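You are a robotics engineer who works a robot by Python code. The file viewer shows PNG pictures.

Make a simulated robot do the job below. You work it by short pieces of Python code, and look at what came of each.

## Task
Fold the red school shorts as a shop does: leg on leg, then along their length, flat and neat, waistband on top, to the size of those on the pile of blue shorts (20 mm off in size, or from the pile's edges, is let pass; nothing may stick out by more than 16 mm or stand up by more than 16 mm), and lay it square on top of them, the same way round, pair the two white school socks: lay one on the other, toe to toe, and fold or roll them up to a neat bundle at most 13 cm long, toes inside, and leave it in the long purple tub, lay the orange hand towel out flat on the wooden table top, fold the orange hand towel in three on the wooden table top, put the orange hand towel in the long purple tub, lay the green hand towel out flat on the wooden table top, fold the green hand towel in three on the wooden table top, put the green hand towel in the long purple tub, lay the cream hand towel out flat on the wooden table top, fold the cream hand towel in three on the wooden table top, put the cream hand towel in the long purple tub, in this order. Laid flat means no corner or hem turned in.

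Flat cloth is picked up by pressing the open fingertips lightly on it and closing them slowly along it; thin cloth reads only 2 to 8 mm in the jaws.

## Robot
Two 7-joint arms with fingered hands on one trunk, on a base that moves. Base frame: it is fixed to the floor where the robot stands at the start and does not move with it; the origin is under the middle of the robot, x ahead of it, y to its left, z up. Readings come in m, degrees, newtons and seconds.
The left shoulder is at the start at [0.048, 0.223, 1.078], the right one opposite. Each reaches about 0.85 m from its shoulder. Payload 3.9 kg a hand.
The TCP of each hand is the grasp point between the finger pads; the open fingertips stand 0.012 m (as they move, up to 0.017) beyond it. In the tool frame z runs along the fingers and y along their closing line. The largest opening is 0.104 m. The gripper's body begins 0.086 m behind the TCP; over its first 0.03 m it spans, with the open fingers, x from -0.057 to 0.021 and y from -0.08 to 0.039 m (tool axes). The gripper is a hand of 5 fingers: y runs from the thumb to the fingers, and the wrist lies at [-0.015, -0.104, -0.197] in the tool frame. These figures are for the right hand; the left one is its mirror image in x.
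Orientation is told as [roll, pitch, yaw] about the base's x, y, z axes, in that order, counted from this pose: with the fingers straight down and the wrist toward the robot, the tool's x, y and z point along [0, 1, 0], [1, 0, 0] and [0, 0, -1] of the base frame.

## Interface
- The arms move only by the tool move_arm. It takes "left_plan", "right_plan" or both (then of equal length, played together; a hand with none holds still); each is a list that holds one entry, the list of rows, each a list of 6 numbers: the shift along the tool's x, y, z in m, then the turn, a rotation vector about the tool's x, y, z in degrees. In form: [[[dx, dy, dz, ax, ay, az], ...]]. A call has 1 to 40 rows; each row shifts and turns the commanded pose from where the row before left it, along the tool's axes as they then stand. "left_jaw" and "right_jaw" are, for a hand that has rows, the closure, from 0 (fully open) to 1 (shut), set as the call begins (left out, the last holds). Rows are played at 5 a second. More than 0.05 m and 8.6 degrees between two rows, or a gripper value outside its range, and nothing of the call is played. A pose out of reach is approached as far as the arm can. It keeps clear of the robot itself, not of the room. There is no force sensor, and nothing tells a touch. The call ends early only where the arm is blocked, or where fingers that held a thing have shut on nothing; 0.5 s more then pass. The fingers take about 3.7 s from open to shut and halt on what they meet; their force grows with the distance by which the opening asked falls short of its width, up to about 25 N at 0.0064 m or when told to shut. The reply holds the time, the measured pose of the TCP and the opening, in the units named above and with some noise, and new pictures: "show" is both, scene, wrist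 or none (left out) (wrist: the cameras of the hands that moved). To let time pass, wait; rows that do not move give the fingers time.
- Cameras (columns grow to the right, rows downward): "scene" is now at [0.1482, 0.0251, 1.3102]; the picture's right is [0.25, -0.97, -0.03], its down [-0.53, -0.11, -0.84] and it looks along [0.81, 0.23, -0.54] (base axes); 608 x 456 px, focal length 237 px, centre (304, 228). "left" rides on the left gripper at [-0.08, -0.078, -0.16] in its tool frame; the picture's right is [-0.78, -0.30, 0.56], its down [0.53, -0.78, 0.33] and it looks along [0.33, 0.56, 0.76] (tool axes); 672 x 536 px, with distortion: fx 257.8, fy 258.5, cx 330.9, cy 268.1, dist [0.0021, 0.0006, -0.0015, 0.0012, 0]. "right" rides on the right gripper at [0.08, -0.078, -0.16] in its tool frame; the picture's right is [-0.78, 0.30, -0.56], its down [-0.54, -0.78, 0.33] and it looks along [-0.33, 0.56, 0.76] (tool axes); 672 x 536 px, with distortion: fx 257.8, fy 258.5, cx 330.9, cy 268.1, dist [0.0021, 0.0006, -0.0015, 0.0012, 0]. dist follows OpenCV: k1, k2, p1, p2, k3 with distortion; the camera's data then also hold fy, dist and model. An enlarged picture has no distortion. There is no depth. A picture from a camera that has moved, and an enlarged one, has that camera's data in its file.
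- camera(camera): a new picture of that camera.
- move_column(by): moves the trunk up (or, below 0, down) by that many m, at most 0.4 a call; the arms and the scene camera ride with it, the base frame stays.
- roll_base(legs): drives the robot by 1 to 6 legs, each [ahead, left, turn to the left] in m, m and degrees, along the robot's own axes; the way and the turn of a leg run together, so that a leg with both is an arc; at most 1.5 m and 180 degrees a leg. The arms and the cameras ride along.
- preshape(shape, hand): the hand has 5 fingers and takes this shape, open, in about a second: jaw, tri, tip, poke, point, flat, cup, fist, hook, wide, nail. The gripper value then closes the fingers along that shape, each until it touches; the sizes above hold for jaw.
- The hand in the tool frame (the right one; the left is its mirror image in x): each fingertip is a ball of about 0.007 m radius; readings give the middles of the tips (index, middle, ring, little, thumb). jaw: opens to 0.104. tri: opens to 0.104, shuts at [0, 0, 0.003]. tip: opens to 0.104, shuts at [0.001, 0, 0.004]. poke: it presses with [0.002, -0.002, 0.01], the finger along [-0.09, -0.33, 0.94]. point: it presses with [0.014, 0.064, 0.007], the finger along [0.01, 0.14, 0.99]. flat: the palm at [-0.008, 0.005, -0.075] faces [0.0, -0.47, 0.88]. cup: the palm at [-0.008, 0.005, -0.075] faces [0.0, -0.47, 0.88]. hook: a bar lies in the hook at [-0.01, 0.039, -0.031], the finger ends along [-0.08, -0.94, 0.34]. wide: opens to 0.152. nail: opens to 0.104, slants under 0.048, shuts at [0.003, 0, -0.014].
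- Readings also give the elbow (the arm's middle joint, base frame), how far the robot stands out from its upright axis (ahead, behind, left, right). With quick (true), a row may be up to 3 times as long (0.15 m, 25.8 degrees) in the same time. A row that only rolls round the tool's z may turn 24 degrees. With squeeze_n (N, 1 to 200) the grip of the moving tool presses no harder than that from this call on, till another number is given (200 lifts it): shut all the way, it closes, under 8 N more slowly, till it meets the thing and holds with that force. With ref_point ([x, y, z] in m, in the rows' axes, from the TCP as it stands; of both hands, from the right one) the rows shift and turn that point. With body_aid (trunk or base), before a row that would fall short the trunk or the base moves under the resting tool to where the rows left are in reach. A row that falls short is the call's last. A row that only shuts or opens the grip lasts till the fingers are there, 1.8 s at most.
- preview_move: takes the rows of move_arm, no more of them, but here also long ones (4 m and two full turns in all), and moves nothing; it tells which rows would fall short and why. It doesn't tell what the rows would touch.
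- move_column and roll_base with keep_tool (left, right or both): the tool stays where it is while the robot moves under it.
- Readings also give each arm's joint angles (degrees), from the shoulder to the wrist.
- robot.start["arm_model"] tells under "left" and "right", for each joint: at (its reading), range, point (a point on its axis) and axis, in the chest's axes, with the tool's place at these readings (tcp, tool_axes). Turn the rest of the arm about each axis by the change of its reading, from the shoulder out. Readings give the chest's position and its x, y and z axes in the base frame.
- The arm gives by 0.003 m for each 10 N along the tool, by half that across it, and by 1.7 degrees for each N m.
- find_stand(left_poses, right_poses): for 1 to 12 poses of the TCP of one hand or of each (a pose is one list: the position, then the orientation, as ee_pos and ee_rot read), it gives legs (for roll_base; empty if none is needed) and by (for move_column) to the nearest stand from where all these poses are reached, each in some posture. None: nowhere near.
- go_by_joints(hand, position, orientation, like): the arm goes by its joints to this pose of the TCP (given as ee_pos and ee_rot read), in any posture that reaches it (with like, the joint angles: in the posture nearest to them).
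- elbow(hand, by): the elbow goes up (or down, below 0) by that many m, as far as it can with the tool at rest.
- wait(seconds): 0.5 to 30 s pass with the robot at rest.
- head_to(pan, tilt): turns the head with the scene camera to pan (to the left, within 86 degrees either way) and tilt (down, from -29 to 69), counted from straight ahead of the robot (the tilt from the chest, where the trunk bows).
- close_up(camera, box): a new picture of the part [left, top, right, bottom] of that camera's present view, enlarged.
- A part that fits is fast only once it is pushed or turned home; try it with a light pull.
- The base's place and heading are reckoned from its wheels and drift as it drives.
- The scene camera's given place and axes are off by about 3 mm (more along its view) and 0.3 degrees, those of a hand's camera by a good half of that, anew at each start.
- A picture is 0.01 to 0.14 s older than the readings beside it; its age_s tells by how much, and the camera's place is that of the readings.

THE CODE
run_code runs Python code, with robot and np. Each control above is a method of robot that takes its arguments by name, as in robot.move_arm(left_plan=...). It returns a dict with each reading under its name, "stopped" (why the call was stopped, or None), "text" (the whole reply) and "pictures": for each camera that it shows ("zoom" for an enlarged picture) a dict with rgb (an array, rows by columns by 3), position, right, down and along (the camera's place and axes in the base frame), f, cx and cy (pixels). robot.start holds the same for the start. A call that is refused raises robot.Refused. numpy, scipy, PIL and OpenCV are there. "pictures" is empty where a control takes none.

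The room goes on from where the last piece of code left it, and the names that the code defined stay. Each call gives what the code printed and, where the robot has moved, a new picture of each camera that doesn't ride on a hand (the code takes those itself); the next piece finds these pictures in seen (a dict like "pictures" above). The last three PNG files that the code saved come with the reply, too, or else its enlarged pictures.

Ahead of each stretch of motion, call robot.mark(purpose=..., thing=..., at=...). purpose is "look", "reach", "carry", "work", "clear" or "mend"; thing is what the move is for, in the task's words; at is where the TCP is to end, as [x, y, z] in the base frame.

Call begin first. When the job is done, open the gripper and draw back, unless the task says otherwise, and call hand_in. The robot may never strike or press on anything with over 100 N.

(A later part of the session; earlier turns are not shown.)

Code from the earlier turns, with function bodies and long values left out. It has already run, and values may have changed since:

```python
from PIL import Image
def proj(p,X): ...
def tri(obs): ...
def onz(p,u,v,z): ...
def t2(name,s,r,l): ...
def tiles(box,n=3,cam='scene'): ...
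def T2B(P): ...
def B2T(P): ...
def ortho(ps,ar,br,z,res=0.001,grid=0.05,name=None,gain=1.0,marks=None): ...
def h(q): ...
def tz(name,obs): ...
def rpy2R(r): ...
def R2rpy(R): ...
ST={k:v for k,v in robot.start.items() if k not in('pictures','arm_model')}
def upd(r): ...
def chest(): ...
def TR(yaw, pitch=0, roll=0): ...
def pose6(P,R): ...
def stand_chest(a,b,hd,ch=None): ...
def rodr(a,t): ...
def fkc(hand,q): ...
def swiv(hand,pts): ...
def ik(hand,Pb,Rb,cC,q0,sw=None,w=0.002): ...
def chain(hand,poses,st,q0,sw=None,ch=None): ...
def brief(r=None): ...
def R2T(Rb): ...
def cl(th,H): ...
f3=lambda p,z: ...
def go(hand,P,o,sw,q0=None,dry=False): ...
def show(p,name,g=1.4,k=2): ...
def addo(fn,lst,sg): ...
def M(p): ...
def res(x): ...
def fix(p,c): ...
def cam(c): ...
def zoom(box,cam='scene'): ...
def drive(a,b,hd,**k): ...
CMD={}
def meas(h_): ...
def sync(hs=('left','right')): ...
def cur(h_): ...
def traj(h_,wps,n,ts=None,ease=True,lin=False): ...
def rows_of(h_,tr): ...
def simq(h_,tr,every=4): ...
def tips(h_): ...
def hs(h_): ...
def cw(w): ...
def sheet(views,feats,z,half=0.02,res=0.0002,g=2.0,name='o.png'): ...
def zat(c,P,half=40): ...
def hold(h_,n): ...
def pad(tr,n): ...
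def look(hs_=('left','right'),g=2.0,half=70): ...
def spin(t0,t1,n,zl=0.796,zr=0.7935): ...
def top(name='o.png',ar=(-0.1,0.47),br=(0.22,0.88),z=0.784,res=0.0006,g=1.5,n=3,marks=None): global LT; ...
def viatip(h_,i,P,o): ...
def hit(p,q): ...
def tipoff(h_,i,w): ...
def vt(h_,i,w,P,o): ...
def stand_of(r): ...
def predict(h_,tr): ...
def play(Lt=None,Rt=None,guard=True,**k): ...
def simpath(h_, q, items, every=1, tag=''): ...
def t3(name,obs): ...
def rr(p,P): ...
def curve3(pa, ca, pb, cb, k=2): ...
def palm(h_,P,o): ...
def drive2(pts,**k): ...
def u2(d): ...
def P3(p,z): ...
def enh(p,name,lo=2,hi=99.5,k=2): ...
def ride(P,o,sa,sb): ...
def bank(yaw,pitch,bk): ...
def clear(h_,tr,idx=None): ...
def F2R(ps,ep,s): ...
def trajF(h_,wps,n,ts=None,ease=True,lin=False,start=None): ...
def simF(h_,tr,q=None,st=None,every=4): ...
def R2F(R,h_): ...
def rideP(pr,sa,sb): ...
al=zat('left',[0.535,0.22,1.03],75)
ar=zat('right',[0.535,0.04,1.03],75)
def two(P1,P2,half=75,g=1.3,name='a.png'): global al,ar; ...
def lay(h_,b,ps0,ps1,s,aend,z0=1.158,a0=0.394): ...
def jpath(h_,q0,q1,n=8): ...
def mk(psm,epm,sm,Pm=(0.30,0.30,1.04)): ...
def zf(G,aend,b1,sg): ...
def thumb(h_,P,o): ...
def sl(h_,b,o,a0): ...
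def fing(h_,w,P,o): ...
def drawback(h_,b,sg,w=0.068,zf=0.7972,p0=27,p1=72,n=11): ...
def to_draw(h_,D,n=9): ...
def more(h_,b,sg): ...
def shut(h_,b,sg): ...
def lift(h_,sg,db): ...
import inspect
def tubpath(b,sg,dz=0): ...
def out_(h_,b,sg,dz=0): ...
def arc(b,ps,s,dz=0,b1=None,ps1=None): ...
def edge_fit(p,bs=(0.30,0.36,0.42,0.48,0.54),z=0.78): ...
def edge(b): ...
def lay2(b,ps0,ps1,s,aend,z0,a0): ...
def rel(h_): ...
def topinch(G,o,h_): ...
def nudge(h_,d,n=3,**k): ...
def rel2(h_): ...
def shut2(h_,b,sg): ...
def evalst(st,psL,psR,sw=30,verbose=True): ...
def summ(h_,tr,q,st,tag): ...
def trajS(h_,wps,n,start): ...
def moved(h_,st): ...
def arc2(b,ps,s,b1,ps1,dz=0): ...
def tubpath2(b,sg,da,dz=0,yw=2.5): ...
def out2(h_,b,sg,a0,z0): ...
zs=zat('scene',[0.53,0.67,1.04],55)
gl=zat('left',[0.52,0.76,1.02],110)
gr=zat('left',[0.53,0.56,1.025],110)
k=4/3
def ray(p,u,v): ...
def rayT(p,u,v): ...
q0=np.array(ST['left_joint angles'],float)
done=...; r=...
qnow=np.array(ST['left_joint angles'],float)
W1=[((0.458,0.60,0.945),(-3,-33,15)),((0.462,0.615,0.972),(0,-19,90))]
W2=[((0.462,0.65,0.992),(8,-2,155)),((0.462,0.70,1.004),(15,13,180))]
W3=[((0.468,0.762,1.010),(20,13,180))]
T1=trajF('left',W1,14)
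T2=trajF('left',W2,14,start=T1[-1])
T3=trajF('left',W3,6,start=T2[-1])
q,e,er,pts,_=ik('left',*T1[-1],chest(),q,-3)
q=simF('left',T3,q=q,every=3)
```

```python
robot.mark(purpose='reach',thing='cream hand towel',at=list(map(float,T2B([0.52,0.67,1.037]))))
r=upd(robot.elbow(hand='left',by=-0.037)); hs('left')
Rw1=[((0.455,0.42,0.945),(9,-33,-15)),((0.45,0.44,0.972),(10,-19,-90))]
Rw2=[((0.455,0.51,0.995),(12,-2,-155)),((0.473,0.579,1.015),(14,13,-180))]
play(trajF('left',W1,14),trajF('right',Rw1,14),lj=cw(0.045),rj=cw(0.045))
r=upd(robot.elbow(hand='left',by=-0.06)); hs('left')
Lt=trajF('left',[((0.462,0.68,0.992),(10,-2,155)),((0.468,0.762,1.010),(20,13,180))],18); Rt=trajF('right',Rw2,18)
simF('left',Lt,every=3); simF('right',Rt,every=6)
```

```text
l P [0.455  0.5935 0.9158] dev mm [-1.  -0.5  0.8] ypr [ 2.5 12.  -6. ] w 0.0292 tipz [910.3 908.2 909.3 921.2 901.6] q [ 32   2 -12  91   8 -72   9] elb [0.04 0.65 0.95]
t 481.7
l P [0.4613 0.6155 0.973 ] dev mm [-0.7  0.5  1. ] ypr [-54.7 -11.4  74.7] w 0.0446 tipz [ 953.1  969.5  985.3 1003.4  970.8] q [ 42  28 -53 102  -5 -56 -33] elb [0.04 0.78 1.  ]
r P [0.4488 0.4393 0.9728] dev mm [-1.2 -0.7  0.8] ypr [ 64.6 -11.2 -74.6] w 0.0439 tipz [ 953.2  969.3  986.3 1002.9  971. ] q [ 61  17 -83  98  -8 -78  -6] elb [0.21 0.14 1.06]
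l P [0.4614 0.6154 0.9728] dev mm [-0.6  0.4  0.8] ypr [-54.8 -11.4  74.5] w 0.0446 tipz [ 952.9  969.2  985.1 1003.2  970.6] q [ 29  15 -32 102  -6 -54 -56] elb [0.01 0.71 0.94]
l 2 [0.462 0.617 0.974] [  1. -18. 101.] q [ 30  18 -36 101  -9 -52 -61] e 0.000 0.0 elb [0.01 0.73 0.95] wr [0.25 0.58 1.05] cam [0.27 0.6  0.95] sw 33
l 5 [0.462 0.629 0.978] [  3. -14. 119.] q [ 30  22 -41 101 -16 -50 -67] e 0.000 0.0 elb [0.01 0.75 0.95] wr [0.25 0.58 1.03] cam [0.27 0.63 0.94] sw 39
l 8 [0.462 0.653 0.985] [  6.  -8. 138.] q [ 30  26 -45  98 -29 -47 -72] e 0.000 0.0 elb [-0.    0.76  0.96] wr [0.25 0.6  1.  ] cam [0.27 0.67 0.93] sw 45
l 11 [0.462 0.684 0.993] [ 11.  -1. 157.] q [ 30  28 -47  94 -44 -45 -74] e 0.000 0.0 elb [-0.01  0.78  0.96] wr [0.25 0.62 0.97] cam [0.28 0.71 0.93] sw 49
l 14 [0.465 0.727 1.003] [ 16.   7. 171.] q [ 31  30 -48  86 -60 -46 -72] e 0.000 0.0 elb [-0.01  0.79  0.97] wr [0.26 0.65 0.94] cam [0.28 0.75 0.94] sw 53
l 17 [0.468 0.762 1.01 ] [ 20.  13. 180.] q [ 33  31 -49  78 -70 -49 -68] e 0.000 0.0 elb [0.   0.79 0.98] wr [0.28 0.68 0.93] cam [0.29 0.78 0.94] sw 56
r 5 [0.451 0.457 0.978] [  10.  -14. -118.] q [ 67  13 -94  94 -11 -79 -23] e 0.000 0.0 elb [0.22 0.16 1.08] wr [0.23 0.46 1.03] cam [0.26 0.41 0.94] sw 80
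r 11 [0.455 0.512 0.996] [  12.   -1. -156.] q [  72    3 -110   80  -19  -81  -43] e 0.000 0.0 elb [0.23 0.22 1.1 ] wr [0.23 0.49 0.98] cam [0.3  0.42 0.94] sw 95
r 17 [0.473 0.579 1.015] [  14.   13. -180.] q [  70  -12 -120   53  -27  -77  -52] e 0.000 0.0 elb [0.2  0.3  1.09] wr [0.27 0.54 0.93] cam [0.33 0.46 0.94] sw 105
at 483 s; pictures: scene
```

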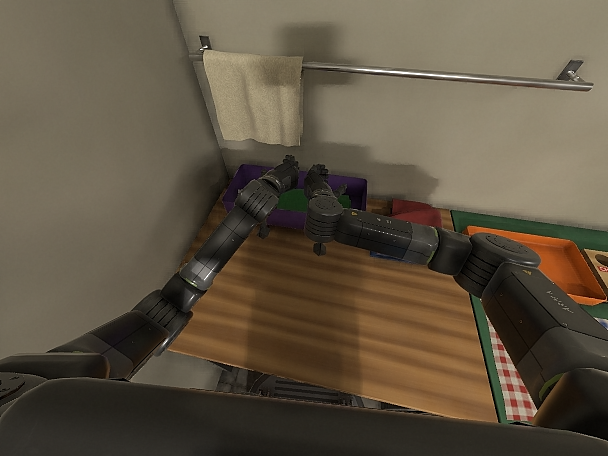

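```python
q0=np.array(ST['left_joint angles'],float); done=False
for PL,FL,sw in [((0.46,0.745,1.005),(19,13,180),14),((0.455,0.71,1.005),(16,12,180),14),((0.44,0.69,1.02),(14,8,180),14)]:
    q1,e,er,pts,_=ik('left',T2B(PL),F2R(*FL),chest(),np.array([29,21,-41,86,-74,-29,-77.]),sw); print(PL,np.round(q1),pts[3])
    jpath('left',q0,q1,4)
    try:
        r=upd(robot.go_by_joints(hand='left',position=[float(x) for x in T2B(PL)],orientation=[float(x) for x in R2rpy(F2R(*FL))],like=[float(x) for x in q1])); done=True; break
    except robot.Refused as ex: print('refused',ex)
if done: print(r['text'][:300]); sync(('left',)); hs('left')
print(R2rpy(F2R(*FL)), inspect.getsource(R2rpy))
```

```text
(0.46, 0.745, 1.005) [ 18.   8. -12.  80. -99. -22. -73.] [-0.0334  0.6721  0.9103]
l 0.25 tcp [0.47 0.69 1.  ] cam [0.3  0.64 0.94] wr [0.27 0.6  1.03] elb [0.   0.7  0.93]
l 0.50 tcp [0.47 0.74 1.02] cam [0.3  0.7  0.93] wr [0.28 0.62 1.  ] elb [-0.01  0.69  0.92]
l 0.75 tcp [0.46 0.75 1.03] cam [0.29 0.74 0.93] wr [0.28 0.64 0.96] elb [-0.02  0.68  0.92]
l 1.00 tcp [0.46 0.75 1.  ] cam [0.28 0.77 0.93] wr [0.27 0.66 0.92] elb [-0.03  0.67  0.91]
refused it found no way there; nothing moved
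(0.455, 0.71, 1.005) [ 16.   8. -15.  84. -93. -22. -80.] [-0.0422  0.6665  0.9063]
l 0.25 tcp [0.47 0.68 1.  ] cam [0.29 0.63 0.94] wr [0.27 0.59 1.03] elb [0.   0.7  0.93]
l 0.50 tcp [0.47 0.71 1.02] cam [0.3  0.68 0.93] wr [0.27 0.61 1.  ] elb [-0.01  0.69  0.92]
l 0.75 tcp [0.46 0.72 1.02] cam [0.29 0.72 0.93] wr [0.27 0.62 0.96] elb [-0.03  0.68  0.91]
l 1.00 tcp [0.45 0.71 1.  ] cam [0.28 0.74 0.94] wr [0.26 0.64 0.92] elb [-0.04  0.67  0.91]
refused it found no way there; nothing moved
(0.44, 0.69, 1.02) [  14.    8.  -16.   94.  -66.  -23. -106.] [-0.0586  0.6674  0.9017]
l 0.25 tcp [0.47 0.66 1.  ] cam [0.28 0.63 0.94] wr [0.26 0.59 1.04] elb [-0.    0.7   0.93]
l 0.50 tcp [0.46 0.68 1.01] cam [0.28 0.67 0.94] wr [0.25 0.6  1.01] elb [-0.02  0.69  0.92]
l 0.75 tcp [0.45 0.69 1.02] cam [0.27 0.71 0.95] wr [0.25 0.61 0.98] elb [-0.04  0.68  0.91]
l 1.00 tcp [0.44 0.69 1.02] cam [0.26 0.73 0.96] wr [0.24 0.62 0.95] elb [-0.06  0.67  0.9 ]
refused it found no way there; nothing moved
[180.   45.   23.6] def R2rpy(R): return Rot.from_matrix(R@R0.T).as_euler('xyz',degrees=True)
at 483 s; pictures: scene
```

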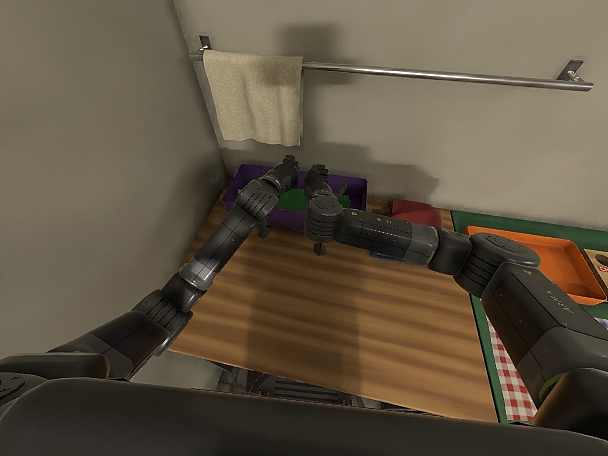

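```python
r=upd(robot.elbow(hand='left',by=-0.026)); hs('left')
Lt=trajF('left',[((0.462,0.68,0.992),(10,-2,155)),((0.468,0.762,1.010),(20,13,180))],18); Rt=trajF('right',Rw2,18)
simF('left',Lt,every=3)
play(Lt[:11],Rt[:11])
if B2T(ST['left_elbow'])[1]<0.735:
    play(Lt[11:],Rt[11:])
    two([0.514,0.762,1.017],[0.52,0.579,1.022],75,1.0)
```

```text
l P [0.4611 0.615  0.9728] dev mm [-0.9  0.   0.8] ypr [-54.8 -11.4  74.5] w 0.0446 tipz [ 952.9  969.2  985.1 1003.2  970.6] q [ 24   4 -20 102  -6 -52 -74] elb [-0.    0.65  0.92]
l 2 [0.462 0.617 0.974] [  1. -18. 101.] q [ 23   7 -23 101  -8 -50 -78] e 0.000 0.0 elb [-0.01  0.66  0.92] wr [0.25 0.58 1.05] cam [0.27 0.6  0.95] sw 16
l 5 [0.462 0.629 0.978] [  3. -14. 119.] q [ 23  12 -28 100 -15 -46 -84] e 0.000 0.0 elb [-0.01  0.69  0.92] wr [0.25 0.58 1.03] cam [0.27 0.63 0.94] sw 23
l 8 [0.462 0.653 0.985] [  6.  -8. 138.] q [ 22  16 -30  98 -27 -40 -89] e 0.000 0.0 elb [-0.02  0.71  0.93] wr [0.25 0.6  1.  ] cam [0.27 0.67 0.93] sw 28
l 11 [0.462 0.684 0.993] [ 11.  -1. 157.] q [ 21  18 -30  94 -44 -35 -90] e 0.000 0.0 elb [-0.03  0.72  0.93] wr [0.25 0.62 0.97] cam [0.28 0.71 0.93] sw 30
l 14 [0.465 0.727 1.003] [ 16.   7. 171.] q [ 22  19 -28  86 -67 -33 -82] e 0.000 0.0 elb [-0.03  0.73  0.93] wr [0.26 0.65 0.94] cam [0.28 0.75 0.94] sw 32
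l 17 [0.468 0.762 1.01 ] [ 20.  13. 180.] q [ 25  21 -30  78 -82 -36 -73] e 0.000 0.0 elb [-0.02  0.74  0.94] wr [0.28 0.68 0.93] cam [0.29 0.78 0.94] sw 36
t 486.6
l P [0.4608 0.6742 0.991 ] dev mm [-1.2  0.6  0.8] ypr [-25.9 -47.6 134.7] w 0.0446 tipz [ 962.   969.7  975.5  975.5 1007.4] q [ 25  22 -37  96 -38 -40 -84] elb [-0.02  0.75  0.94]
r P [0.4534 0.5023 0.9934] dev mm [-0.9  0.1  0.8] ypr [  47.2  -47.2 -133.6] w 0.0439 tipz [ 964.   971.3  977.8  979.2 1010.5] q [  71    5 -107   84  -18  -80  -40] elb [0.23 0.2  1.1 ]
at 487 s; pictures: scene
```

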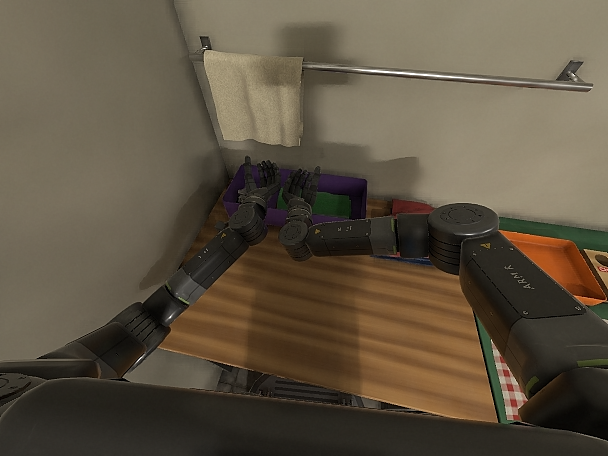

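```python
r=upd(robot.elbow(hand='left',by=-0.03)); hs('left')
play(Lt[11:],Rt[11:])
two([0.514,0.762,1.017],[0.52,0.579,1.022],75,1.0)
```

```text
l P [0.4612 0.6739 0.991 ] dev mm [-0.8  0.3  0.8] ypr [-25.6 -47.3 135. ] w 0.0446 tipz [ 962.1  969.9  975.6  975.6 1007.3] q [  17   10  -21   96  -35  -31 -104] elb [-0.04  0.68  0.91]
t 490.3
l P [0.4674 0.7619 1.0112] dev mm [-0.6 -0.1  1.2] ypr [ 19.9 -40.  179.9] w 0.0446 tipz [ 989.3  988.7  986.   974.9 1025.7] q [ 22  14 -19  79 -90 -28 -75] elb [-0.02  0.71  0.92]
r P [0.472  0.579  1.0156] dev mm [-1.  -0.   0.6] ypr [  14.1  -40.1 -179.6] w 0.0439 tipz [ 993.2  992.   989.1  980.2 1030.9] q [  65   -9 -108   54  -38  -74  -58] elb [0.19 0.28 1.07]
at 490 s; pictures: scene, a.png
```

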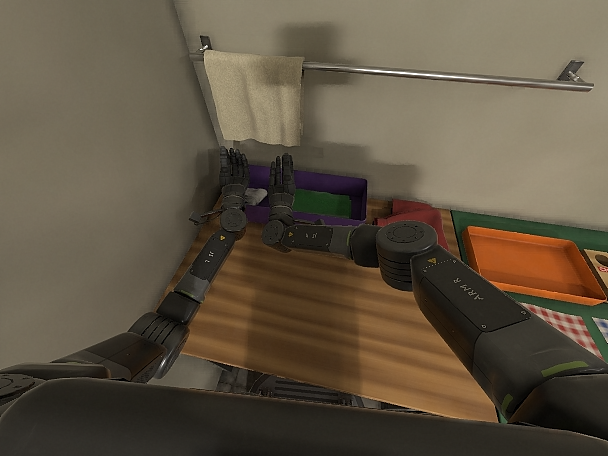

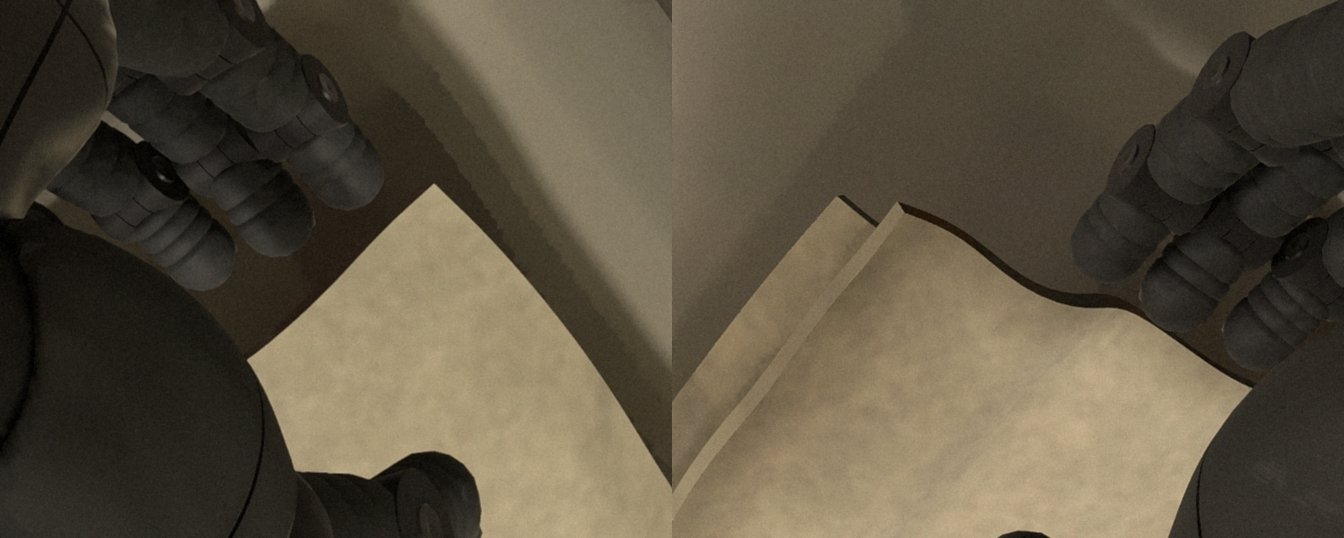

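```python
cL=tz('L',[(zs,(199,512)),(gl,(353*k,502*k)),(al,(2*434,2*184))])
cR=tz('R',[(zs,(1029,584)),(gr,(518*k,427*k)),(ar,(2*(904-672),2*212))])
cRb=tz('Rb',[(zs,(1061,484)),(gr,(466*k,271*k)),(ar,(2*(839-672),2*197))])
print(tips('left'));print(tips('right'))
q3=zat('right',[0.53,0.74,1.025],60); show(q3,'r.png',1.5,1.5)
```

```text
L [0.5146 0.7874 1.0159] [0.0015, 0.0005, 0.0011]
R [0.5244 0.5568 1.023 ] [0.0015, 0.0026, 0.0013]
Rb [0.5492 0.5543 1.0369] [0.0016, 0.0024, 0.0009]
[[0.4887 0.7765 0.9963]
 [0.4946 0.7602 0.9957]
 [0.4988 0.7446 0.993 ]
 [0.4984 0.7273 0.9819]
 [0.4469 0.7551 1.0327]]
[[0.4991 0.58   1.0002]
 [0.4941 0.5958 0.999 ]
 [0.4878 0.6117 0.9961]
 [0.4782 0.6247 0.9872]
 [0.4512 0.5739 1.0379]]
at 490 s; pictures: r.png
```

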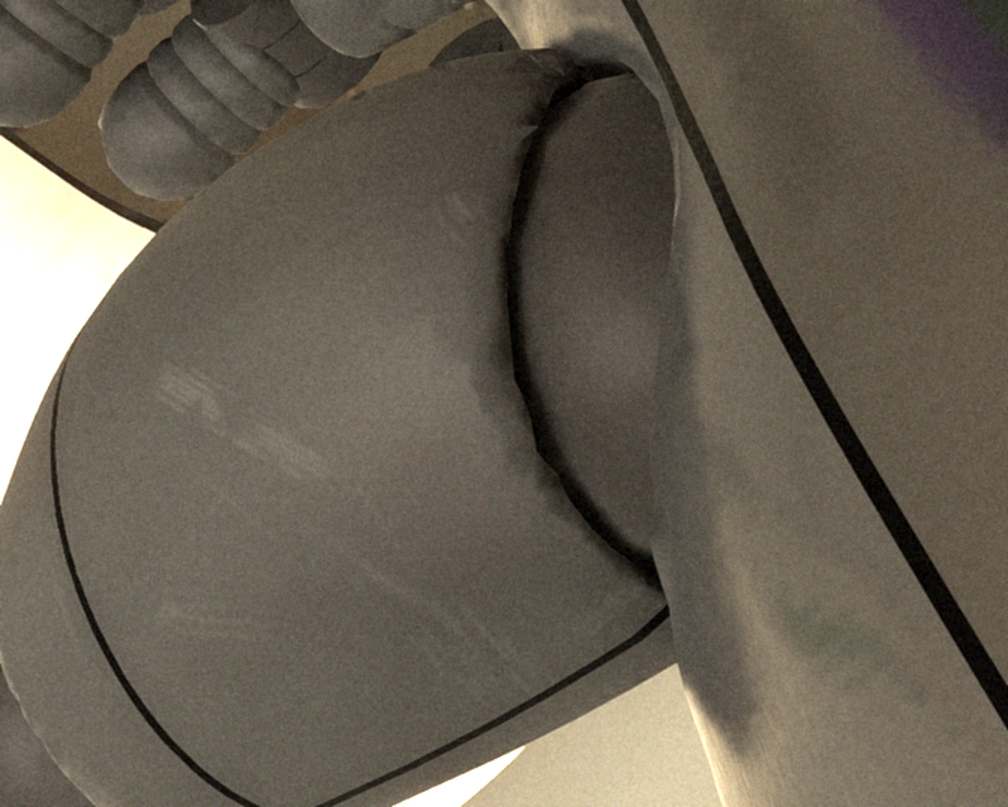

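```python
Lt=trajF('left',[((0.510,0.764,1.011),None),((0.517,0.764,1.032),None)],8,ts=[.6,1])
Rt=trajF('right',[((0.515,0.578,1.016),None),((0.522,0.578,1.039),None)],8,ts=[.6,1])
play(Lt,Rt)
two([0.52,0.764,1.025],[0.525,0.578,1.03],70,1.2)
```

```text
t 492.9
l P [0.5165 0.7642 1.0329] dev mm [-0.5  0.2  0.9] ypr [ 19.9 -40.  179.9] w 0.0446 tipz [1011.  1010.4 1007.7  996.6 1047.4] q [ 31  12 -20  69 -91 -27 -73] elb [0.02 0.7  0.95]
r P [0.5201 0.5772 1.0394] dev mm [-1.9 -0.8  0.4] ypr [  14.1  -40.1 -179.6] w 0.0439 tipz [1017.  1015.8 1012.9 1004.  1054.7] q [ 63 -10 -95  45 -48 -62 -59] elb [0.19 0.29 1.06]
at 493 s; pictures: scene, a.png
```

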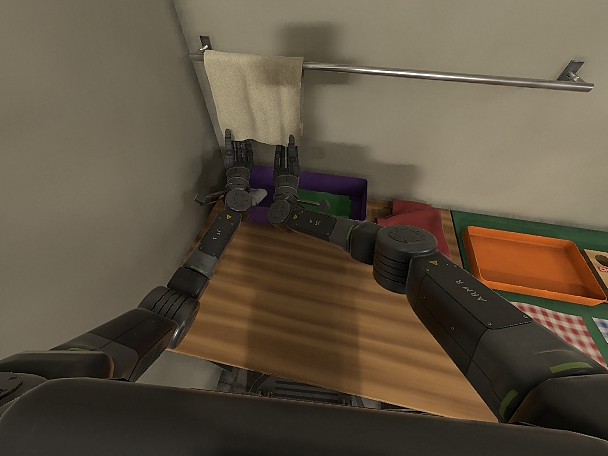

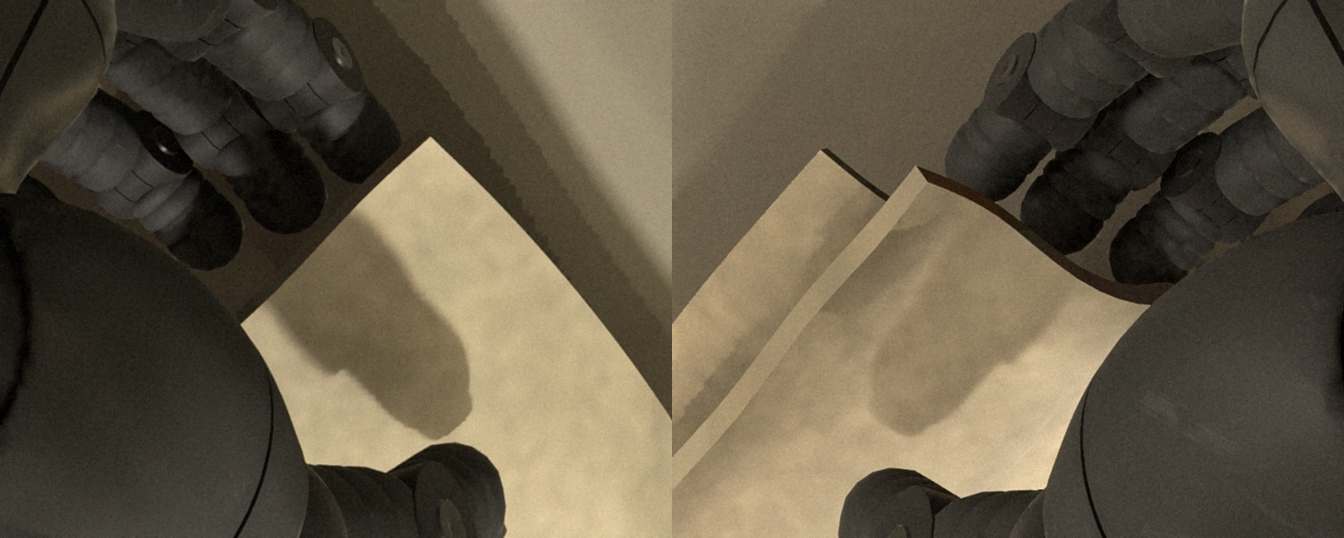

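```python
Lt=pad(trajF('left',[((0.505,0.764,1.038),None)],8,ease=False),10)
Rt=pad(trajF('right',[((0.510,0.578,1.044),None)],8,ease=False),10)
play(Lt,Rt,lj=1,rj=1)
two([0.51,0.764,1.04],[0.515,0.578,1.045],85,1.2)
zs2=zat('scene',[0.52,0.67,1.05],55); show(zs2,'s.png',1.2,1.5)
```

```text
t 495.3
l P [0.5036 0.7639 1.0392] dev mm [-1.4 -0.1  1.2] ypr [ 19.9 -40.  179.9] w 0.0 tipz [1033.3 1033.8 1033.  1022.  1044.3] q [ 28  12 -18  74 -87 -26 -79] elb [0.01 0.7  0.94]
r P [0.5086 0.578  1.0438] dev mm [-1.4 -0.  -0.2] ypr [  14.   -40.1 -179.6] w 0.0 tipz [1037.9 1038.6 1036.3 1026.7 1046.6] q [ 62  -8 -94  49 -47 -64 -62] elb [0.19 0.28 1.06]
at 496 s; pictures: scene, a.png, s.png
```

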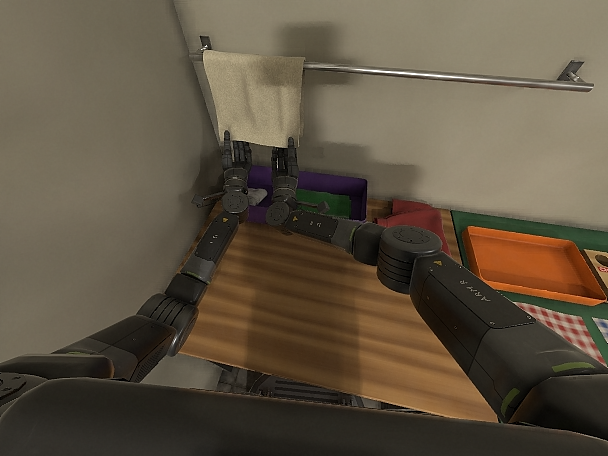

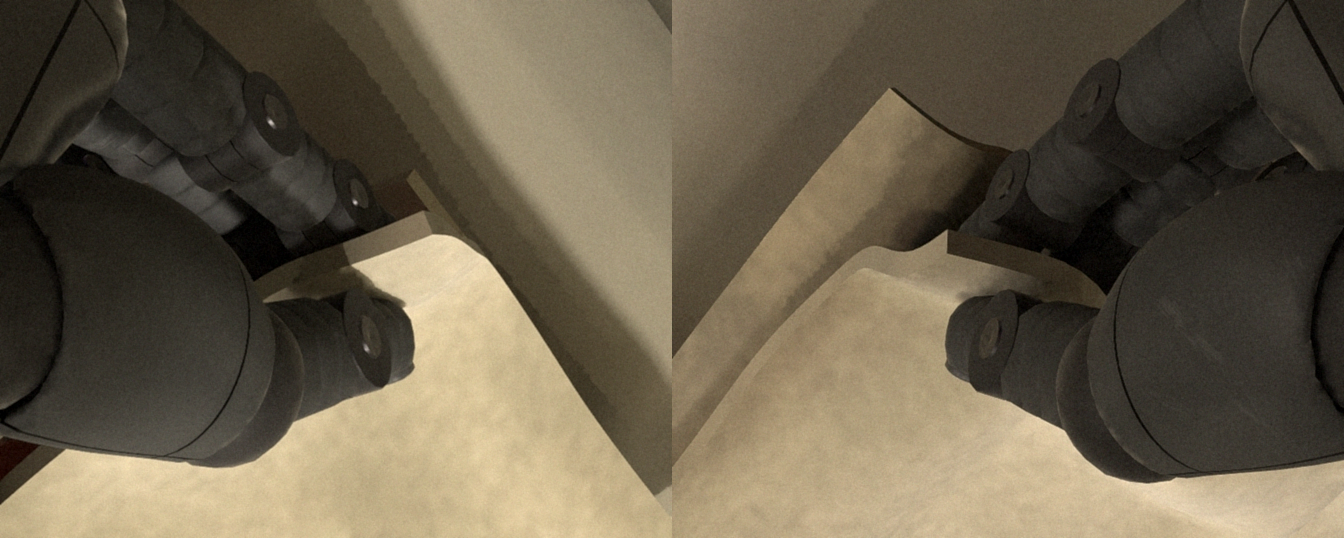

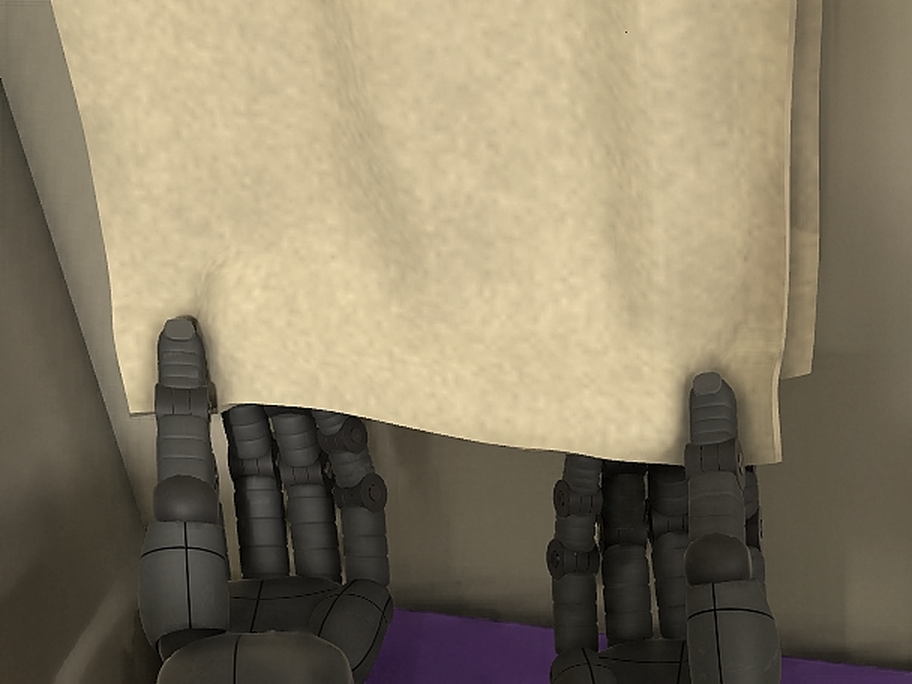

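```python
def arc3(b,ps,s,b1,ps1,dz=0):
    return [((0.48,b+(b1-b)*.15,1.075+dz),(ps,10,s)),((0.455,b+(b1-b)*.5,1.15),(ps+(ps1-ps)*.3,4,s)),((0.445,b+(b1-b)*.8,1.23),(ps+(ps1-ps)*.7,-2,s)),((0.445,b1,1.305),(ps1,-6,s))]
Lt=trajF('left',arc3(0.764,20,180,0.65,12),18); Rt=trajF('right',arc3(0.578,14,-180,0.461,14,0.003),18)
qL=simF('left',Lt,every=2); qR=simF('right',Rt,every=4)
```

```text
l 1 [0.493 0.757 1.053] [ 20.  12. 180.] q [ 26  12 -17  80 -75 -26 -92] e 0.000 0.0 elb [0.   0.7  0.93] wr [0.3  0.67 0.97] cam [0.31 0.78 0.98] sw 21
l 3 [0.479 0.746 1.077] [ 20.  10. 180.] q [  26   15  -20   89  -59  -31 -107] e 0.000 0.0 elb [-0.    0.71  0.93] wr [0.29 0.66 1.  ] cam [0.3  0.76 1.01] sw 24
l 5 [0.467 0.73  1.107] [ 19.   7. 180.] q [  27   18  -23   98  -45  -40 -118] e 0.000 0.0 elb [-0.    0.73  0.94] wr [0.27 0.64 1.04] cam [0.28 0.75 1.05] sw 27
l 7 [0.456 0.71  1.144] [ 18.   4. 180.] q [  30   20  -26  105  -33  -49 -128] e 0.000 0.0 elb [0.01 0.74 0.95] wr [0.25 0.63 1.09] cam [0.27 0.73 1.1 ] sw 30
l 9 [0.449 0.692 1.183] [ 16.   1. 180.] q [  35   20  -27  111  -23  -59 -135] e 0.000 0.0 elb [0.03 0.74 0.97] wr [0.24 0.62 1.14] cam [0.26 0.72 1.14] sw 31
l 11 [0.445 0.676 1.222] [ 15.  -1. 180.] q [  41   19  -28  114  -16  -68 -141] e 0.000 0.0 elb [0.06 0.74 0.99] wr [0.23 0.61 1.19] cam [0.26 0.71 1.19] sw 31
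l 13 [0.445 0.664 1.257] [ 13.  -4. 180.] q [  47   17  -27  115  -11  -75 -145] e 0.000 0.0 elb [0.08 0.73 1.01] wr [0.23 0.6  1.24] cam [0.25 0.7  1.23] sw 31
l 15 [0.445 0.655 1.285] [ 13.  -5. 180.] q [  52   15  -27  114   -7  -80 -148] e 0.000 0.0 elb [0.11 0.73 1.03] wr [0.23 0.59 1.27] cam [0.25 0.69 1.27] sw 31
l 17 [0.445 0.65  1.305] [ 12.  -6. 180.] q [  56   14  -27  113   -5  -83 -149] e 0.000 0.0 elb [0.12 0.72 1.05] wr [0.23 0.59 1.29] cam [0.25 0.69 1.29] sw 31
r 3 [0.48  0.56  1.079] [  14.   10. -180.] q [ 64   0 -92  71 -40 -70 -75] e 0.000 0.0 elb [0.21 0.23 1.07] wr [0.27 0.52 1.01] cam [0.34 0.44 1.02] sw 76
r 7 [0.456 0.522 1.145] [  14.    4. -180.] q [ 69   9 -86  93 -26 -77 -90] e 0.000 0.0 elb [0.23 0.18 1.1 ] wr [0.24 0.48 1.09] cam [0.31 0.4  1.1 ] sw 75
r 11 [0.445 0.487 1.222] [  14.   -2. -180.] q [  77   15  -78  106   -8  -83 -101] e 0.000 0.0 elb [0.24 0.15 1.14] wr [0.23 0.45 1.19] cam [0.29 0.37 1.19] sw 75
r 15 [0.445 0.466 1.286] [  14.   -5. -180.] q [  83   17  -71  109    5  -86 -108] e 0.000 0.0 elb [0.25 0.14 1.18] wr [0.23 0.43 1.27] cam [0.29 0.35 1.27] sw 74
r 17 [0.445 0.461 1.305] [  14.   -6. -180.] q [  85   18  -69  109    8  -87 -110] e 0.000 0.0 elb [0.25 0.14 1.19] wr [0.23 0.42 1.29] cam [0.29 0.34 1.29] sw 74
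at 496 s; pictures: none, as the robot has not moved
```

```python
robot.mark(purpose='carry',thing='cream hand towel',at=list(map(float,T2B([0.445,0.555,1.305]))))
play(Lt[:8],Rt[:8])
if B2T(ST['left_elbow'])[1]<0.76: play(Lt[8:],Rt[8:])
pl=cam('left'); pr_=cam('right')
Image.fromarray(np.clip(np.hstack([pl['rgb'],pr_['rgb']])*1.2,0,255).astype(np.uint8)).save('a.png')
```

```text
t 498.5
l P [0.4557 0.7095 1.1449] dev mm [-0.5 -0.5  1.2] ypr [  18.5  -48.4 -179.5] w 0.0 tipz [1137.6 1140.5 1138.5 1128.5 1145.5] q [  30   19  -26  105  -33  -49 -129] elb [0.01 0.73 0.95]
r P [0.4545 0.5219 1.1447] dev mm [-1.6 -0.4  0.1] ypr [ 14.  -48.4 179.7] w 0.0 tipz [1136.3 1140.1 1136.9 1128.2 1145.5] q [ 69  10 -86  94 -26 -77 -90] elb [0.23 0.18 1.1 ]
t 502.3
l P [0.4441 0.6485 1.3063] dev mm [-0.9 -1.5  1.3] ypr [  12.3  -58.9 -179.6] w 0.0 tipz [1297.6 1301.3 1299.9 1291.7 1307.1] q [  56   13  -26  114   -5  -84 -150] elb [0.12 0.72 1.04]
r P [0.4428 0.4603 1.3054] dev mm [-2.2 -0.7  0.4] ypr [  14.1  -58.8 -180. ] w 0.0 tipz [1295.7 1299.9 1297.7 1290.5 1305.4] q [  85   18  -69  109    8  -87 -111] elb [0.25 0.14 1.19]
at 502 s; pictures: scene, a.png
```

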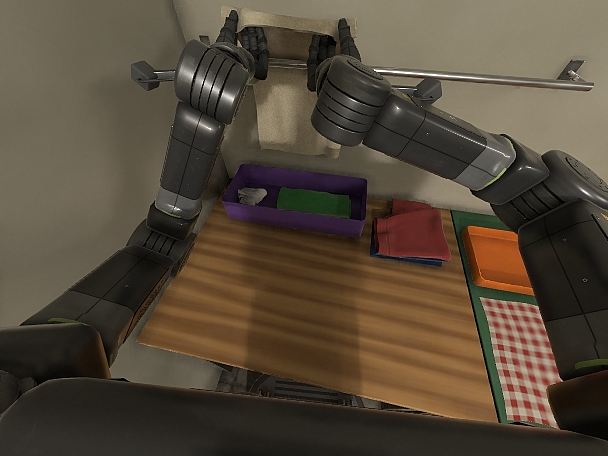

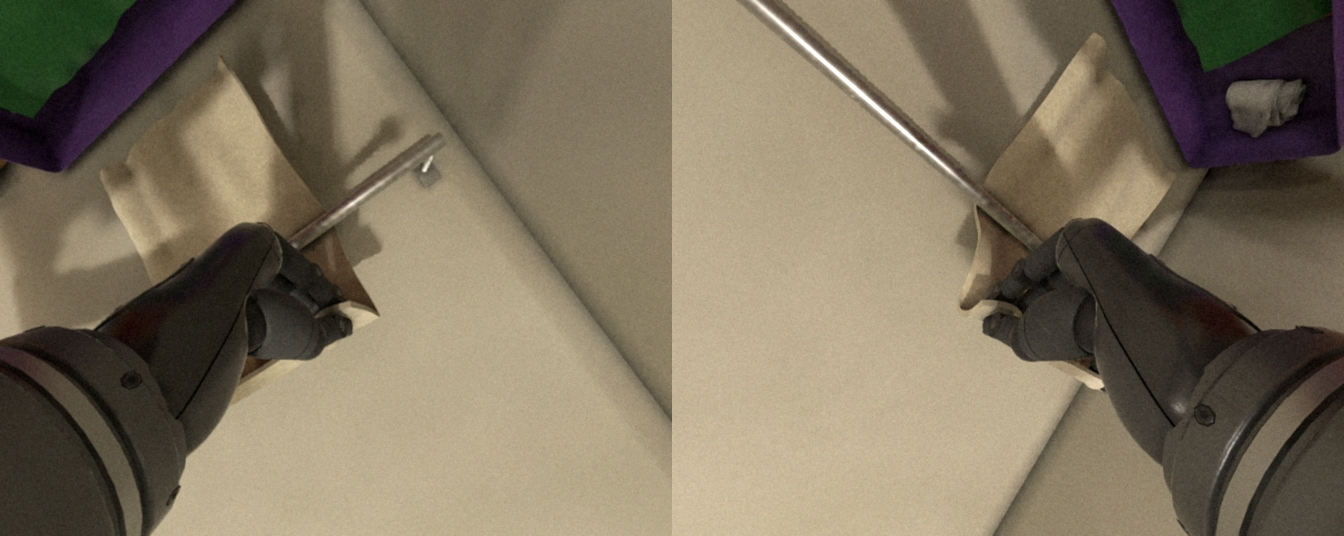

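```python
robot.mark(purpose='carry',thing='cream hand towel',at=list(map(float,T2B([0.25,0.40,1.305]))))
r=drive(-0.335,0.325,0.5); sync()
pl=cam('left'); pr_=cam('right')
Image.fromarray(np.clip(np.hstack([pl['rgb'],pr_['rgb']])*1.2,0,255).astype(np.uint8)).save('a.png')
```

```text
leg [-0.2116 -0.05  ] -7.799999999999999
stopped: None t 504.6
l P [0.2659 0.5092 1.3062] ypr [   5.   -59.  -179.6] w 0.0 q [  56   13  -26  113   -5  -84 -150] elb [-0.048  0.62   1.045]
r P [0.2411 0.3221 1.3053] ypr [   6.8  -58.8 -179.9] w 0.0 q [  85   18  -69  109    8  -87 -111] elb [0.004 0.027 1.188]
base [-0.3324  0.3232] 0.9 chest [-0.3557  0.3264  1.2143] pitch 1.0 out [0.62, 0.35, 0.36, 0.37] [-0.329, 0.063]
at 505 s; pictures: scene, a.png
```

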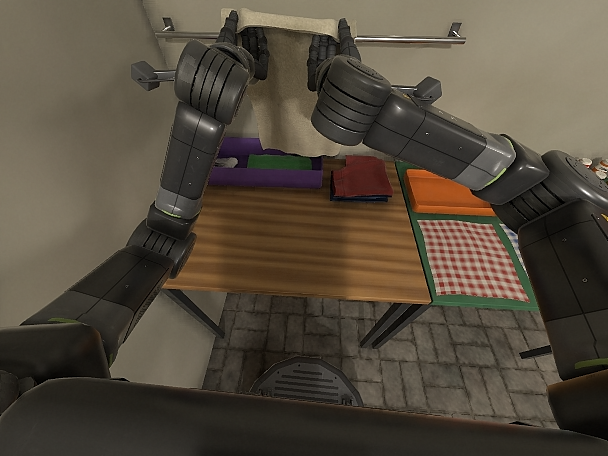

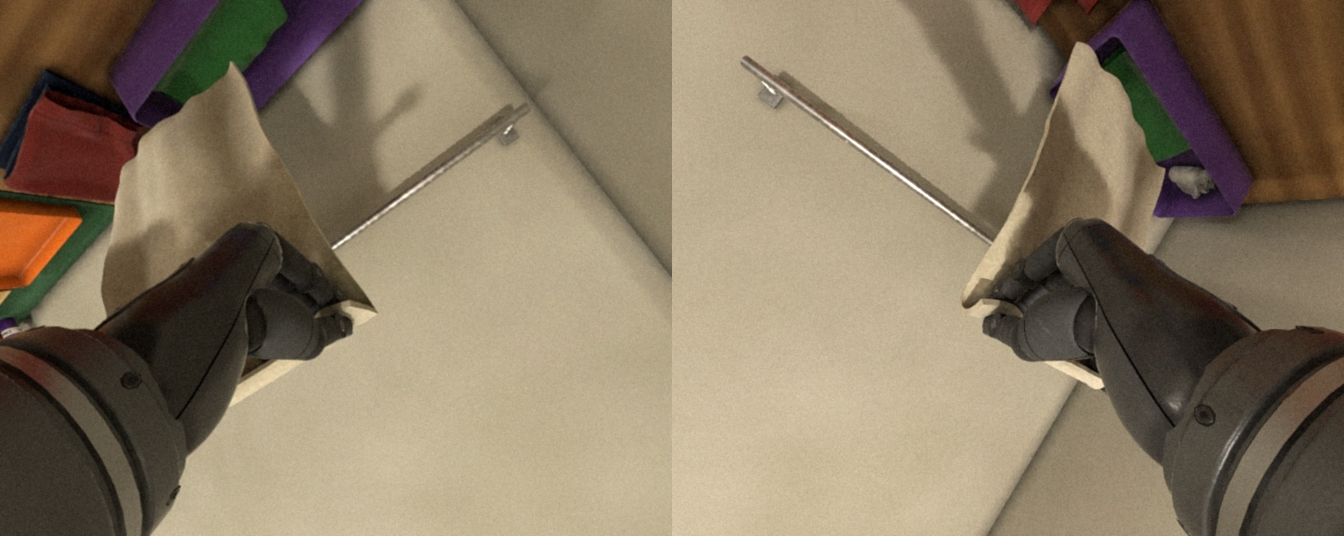

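```python
ze=zat('scene',[0.0,0.43,0.78],60)
ef=edge_fit(ze); print(ef)
show(ze,'e.png',1.2,2)
zt=zat('scene',[0.40,0.45,0.80],70); show(zt,'s.png',1.4,2)
```

```text
[(0.3, np.float64(-0.0108), -0.0026), (0.36, np.float64(-0.0132), -0.0043), (0.42, np.float64(-0.0156), -0.0061), (0.48, np.float64(-0.0184), -0.0078), (0.54, np.float64(-0.0208), -0.0095)]
at 508 s; pictures: e.png, s.png
```

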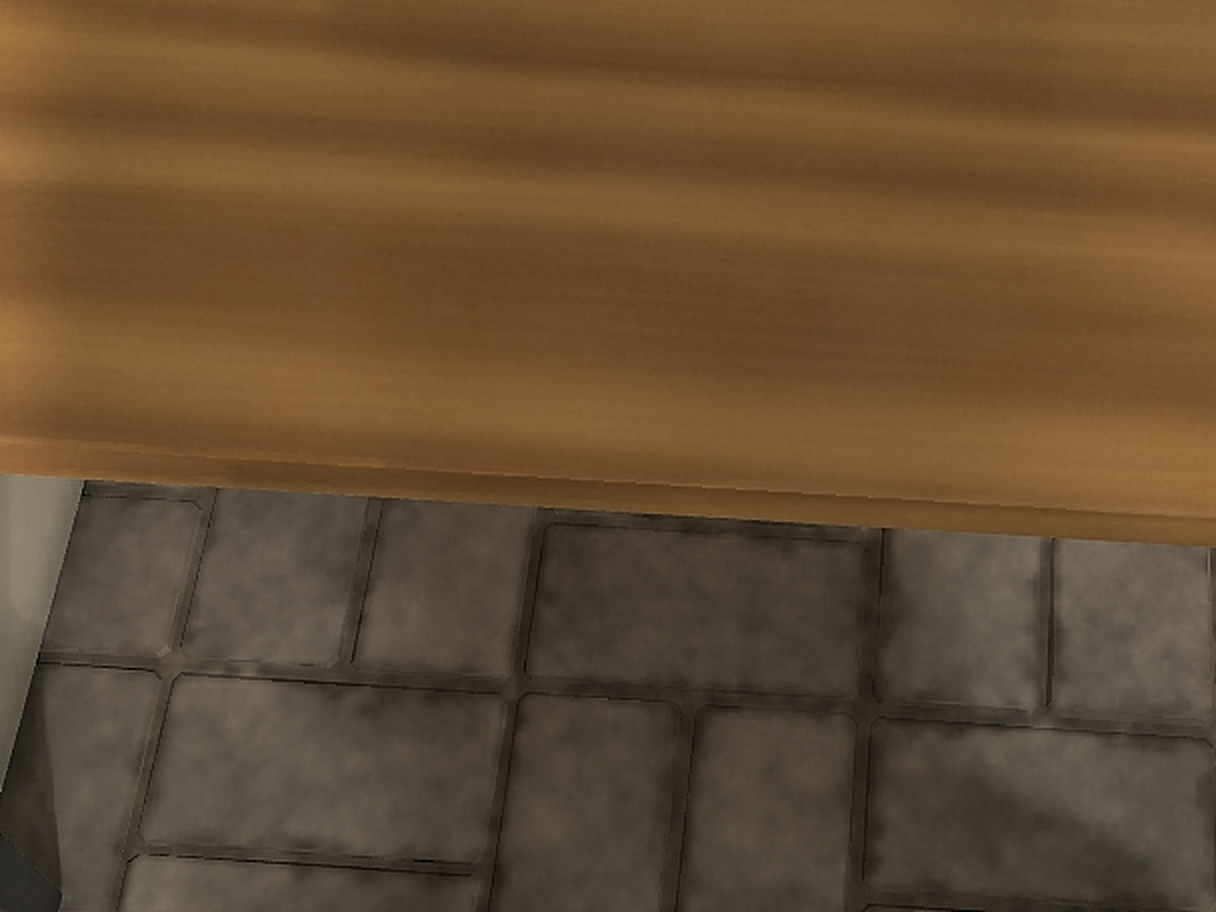

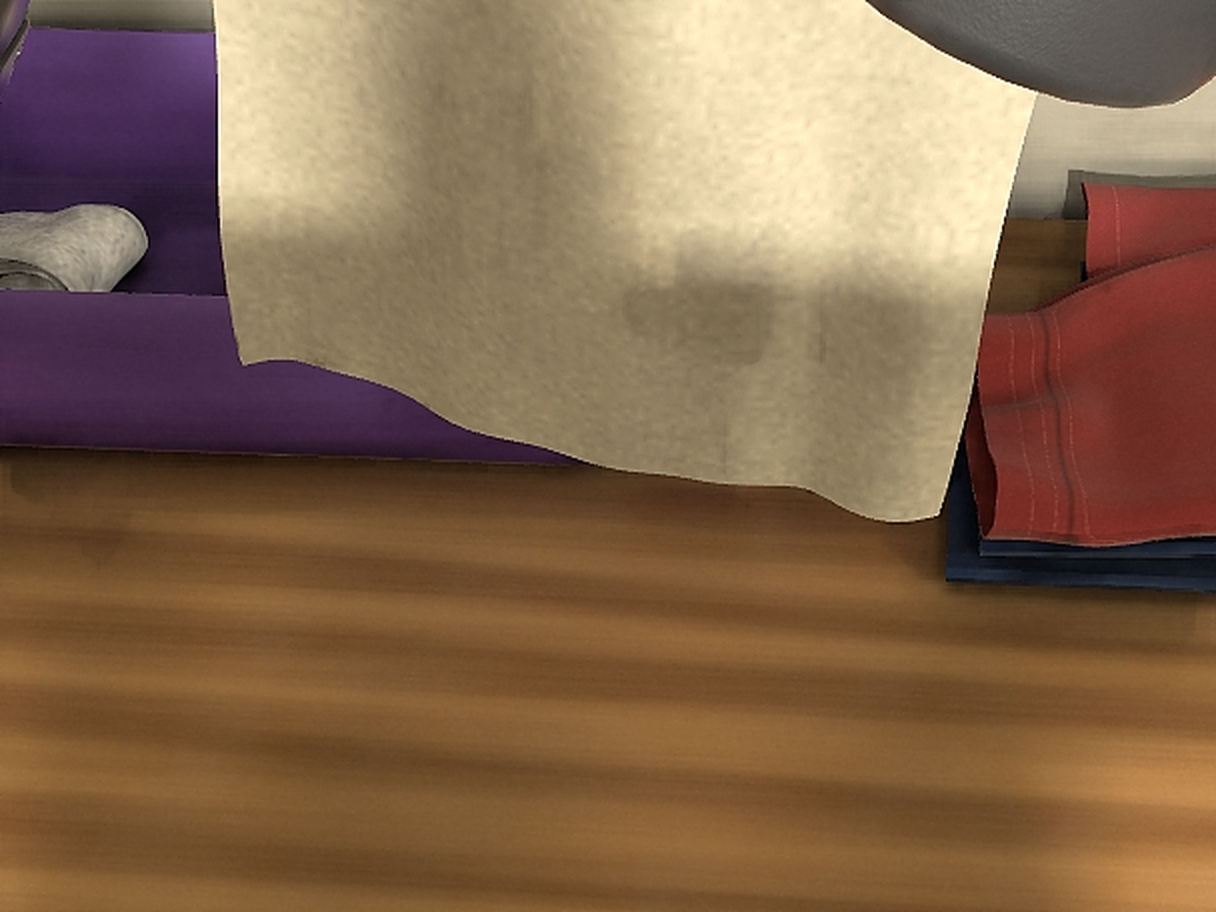

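```python
def edge(b): return -0.0079-0.042*(b-0.432)
for uv in [(150,451),(500,463),(946,581)]: print(B2T(onz(zt,uv[0]/2,uv[1]/2,0.781)))
robot.mark(purpose='work',thing='cream hand towel',at=list(map(float,T2B([0.022,0.436,0.81]))))
Lt=trajF('left',[((0.335,0.524,1.245),(1,-15,180)),((0.383,0.530,1.215),(0,-20,180))],14); Rt=trajF('right',[((0.33,0.336,1.245),(8,-15,-180)),((0.392,0.342,1.215),(9,-20,-180))],14)
play(Lt,Rt)
zt=zat('scene',[0.40,0.44,0.82],55); show(zt,'s.png',1.3,2)
two([0.40,0.555,0.83],[0.415,0.315,0.83],60,1.3)
```

```text
[0.4034 0.658  0.781 ]
[0.4122 0.5002 0.781 ]
[0.3603 0.2989 0.781 ]
t 512.5
l P [0.3828 0.5298 1.2155] dev mm [-0.2 -0.2  0.5] ypr [   0.7  -72.8 -179.1] w 0.0 tipz [1205.1 1209.8 1209.  1203.5 1215.5] q [  60   16  -28   87   10  -70 -154] elb [-0.04  0.64  1.07]
r P [0.3917 0.3423 1.2153] dev mm [-0.3  0.3  0.3] ypr [   9.1  -72.8 -179.7] w 0.0 tipz [1203.  1208.5 1207.7 1202.8 1215.3] q [  84    9  -70   72   20  -62 -121] elb [0.01 0.08 1.18]
at 513 s; pictures: scene, s.png, a.png
```

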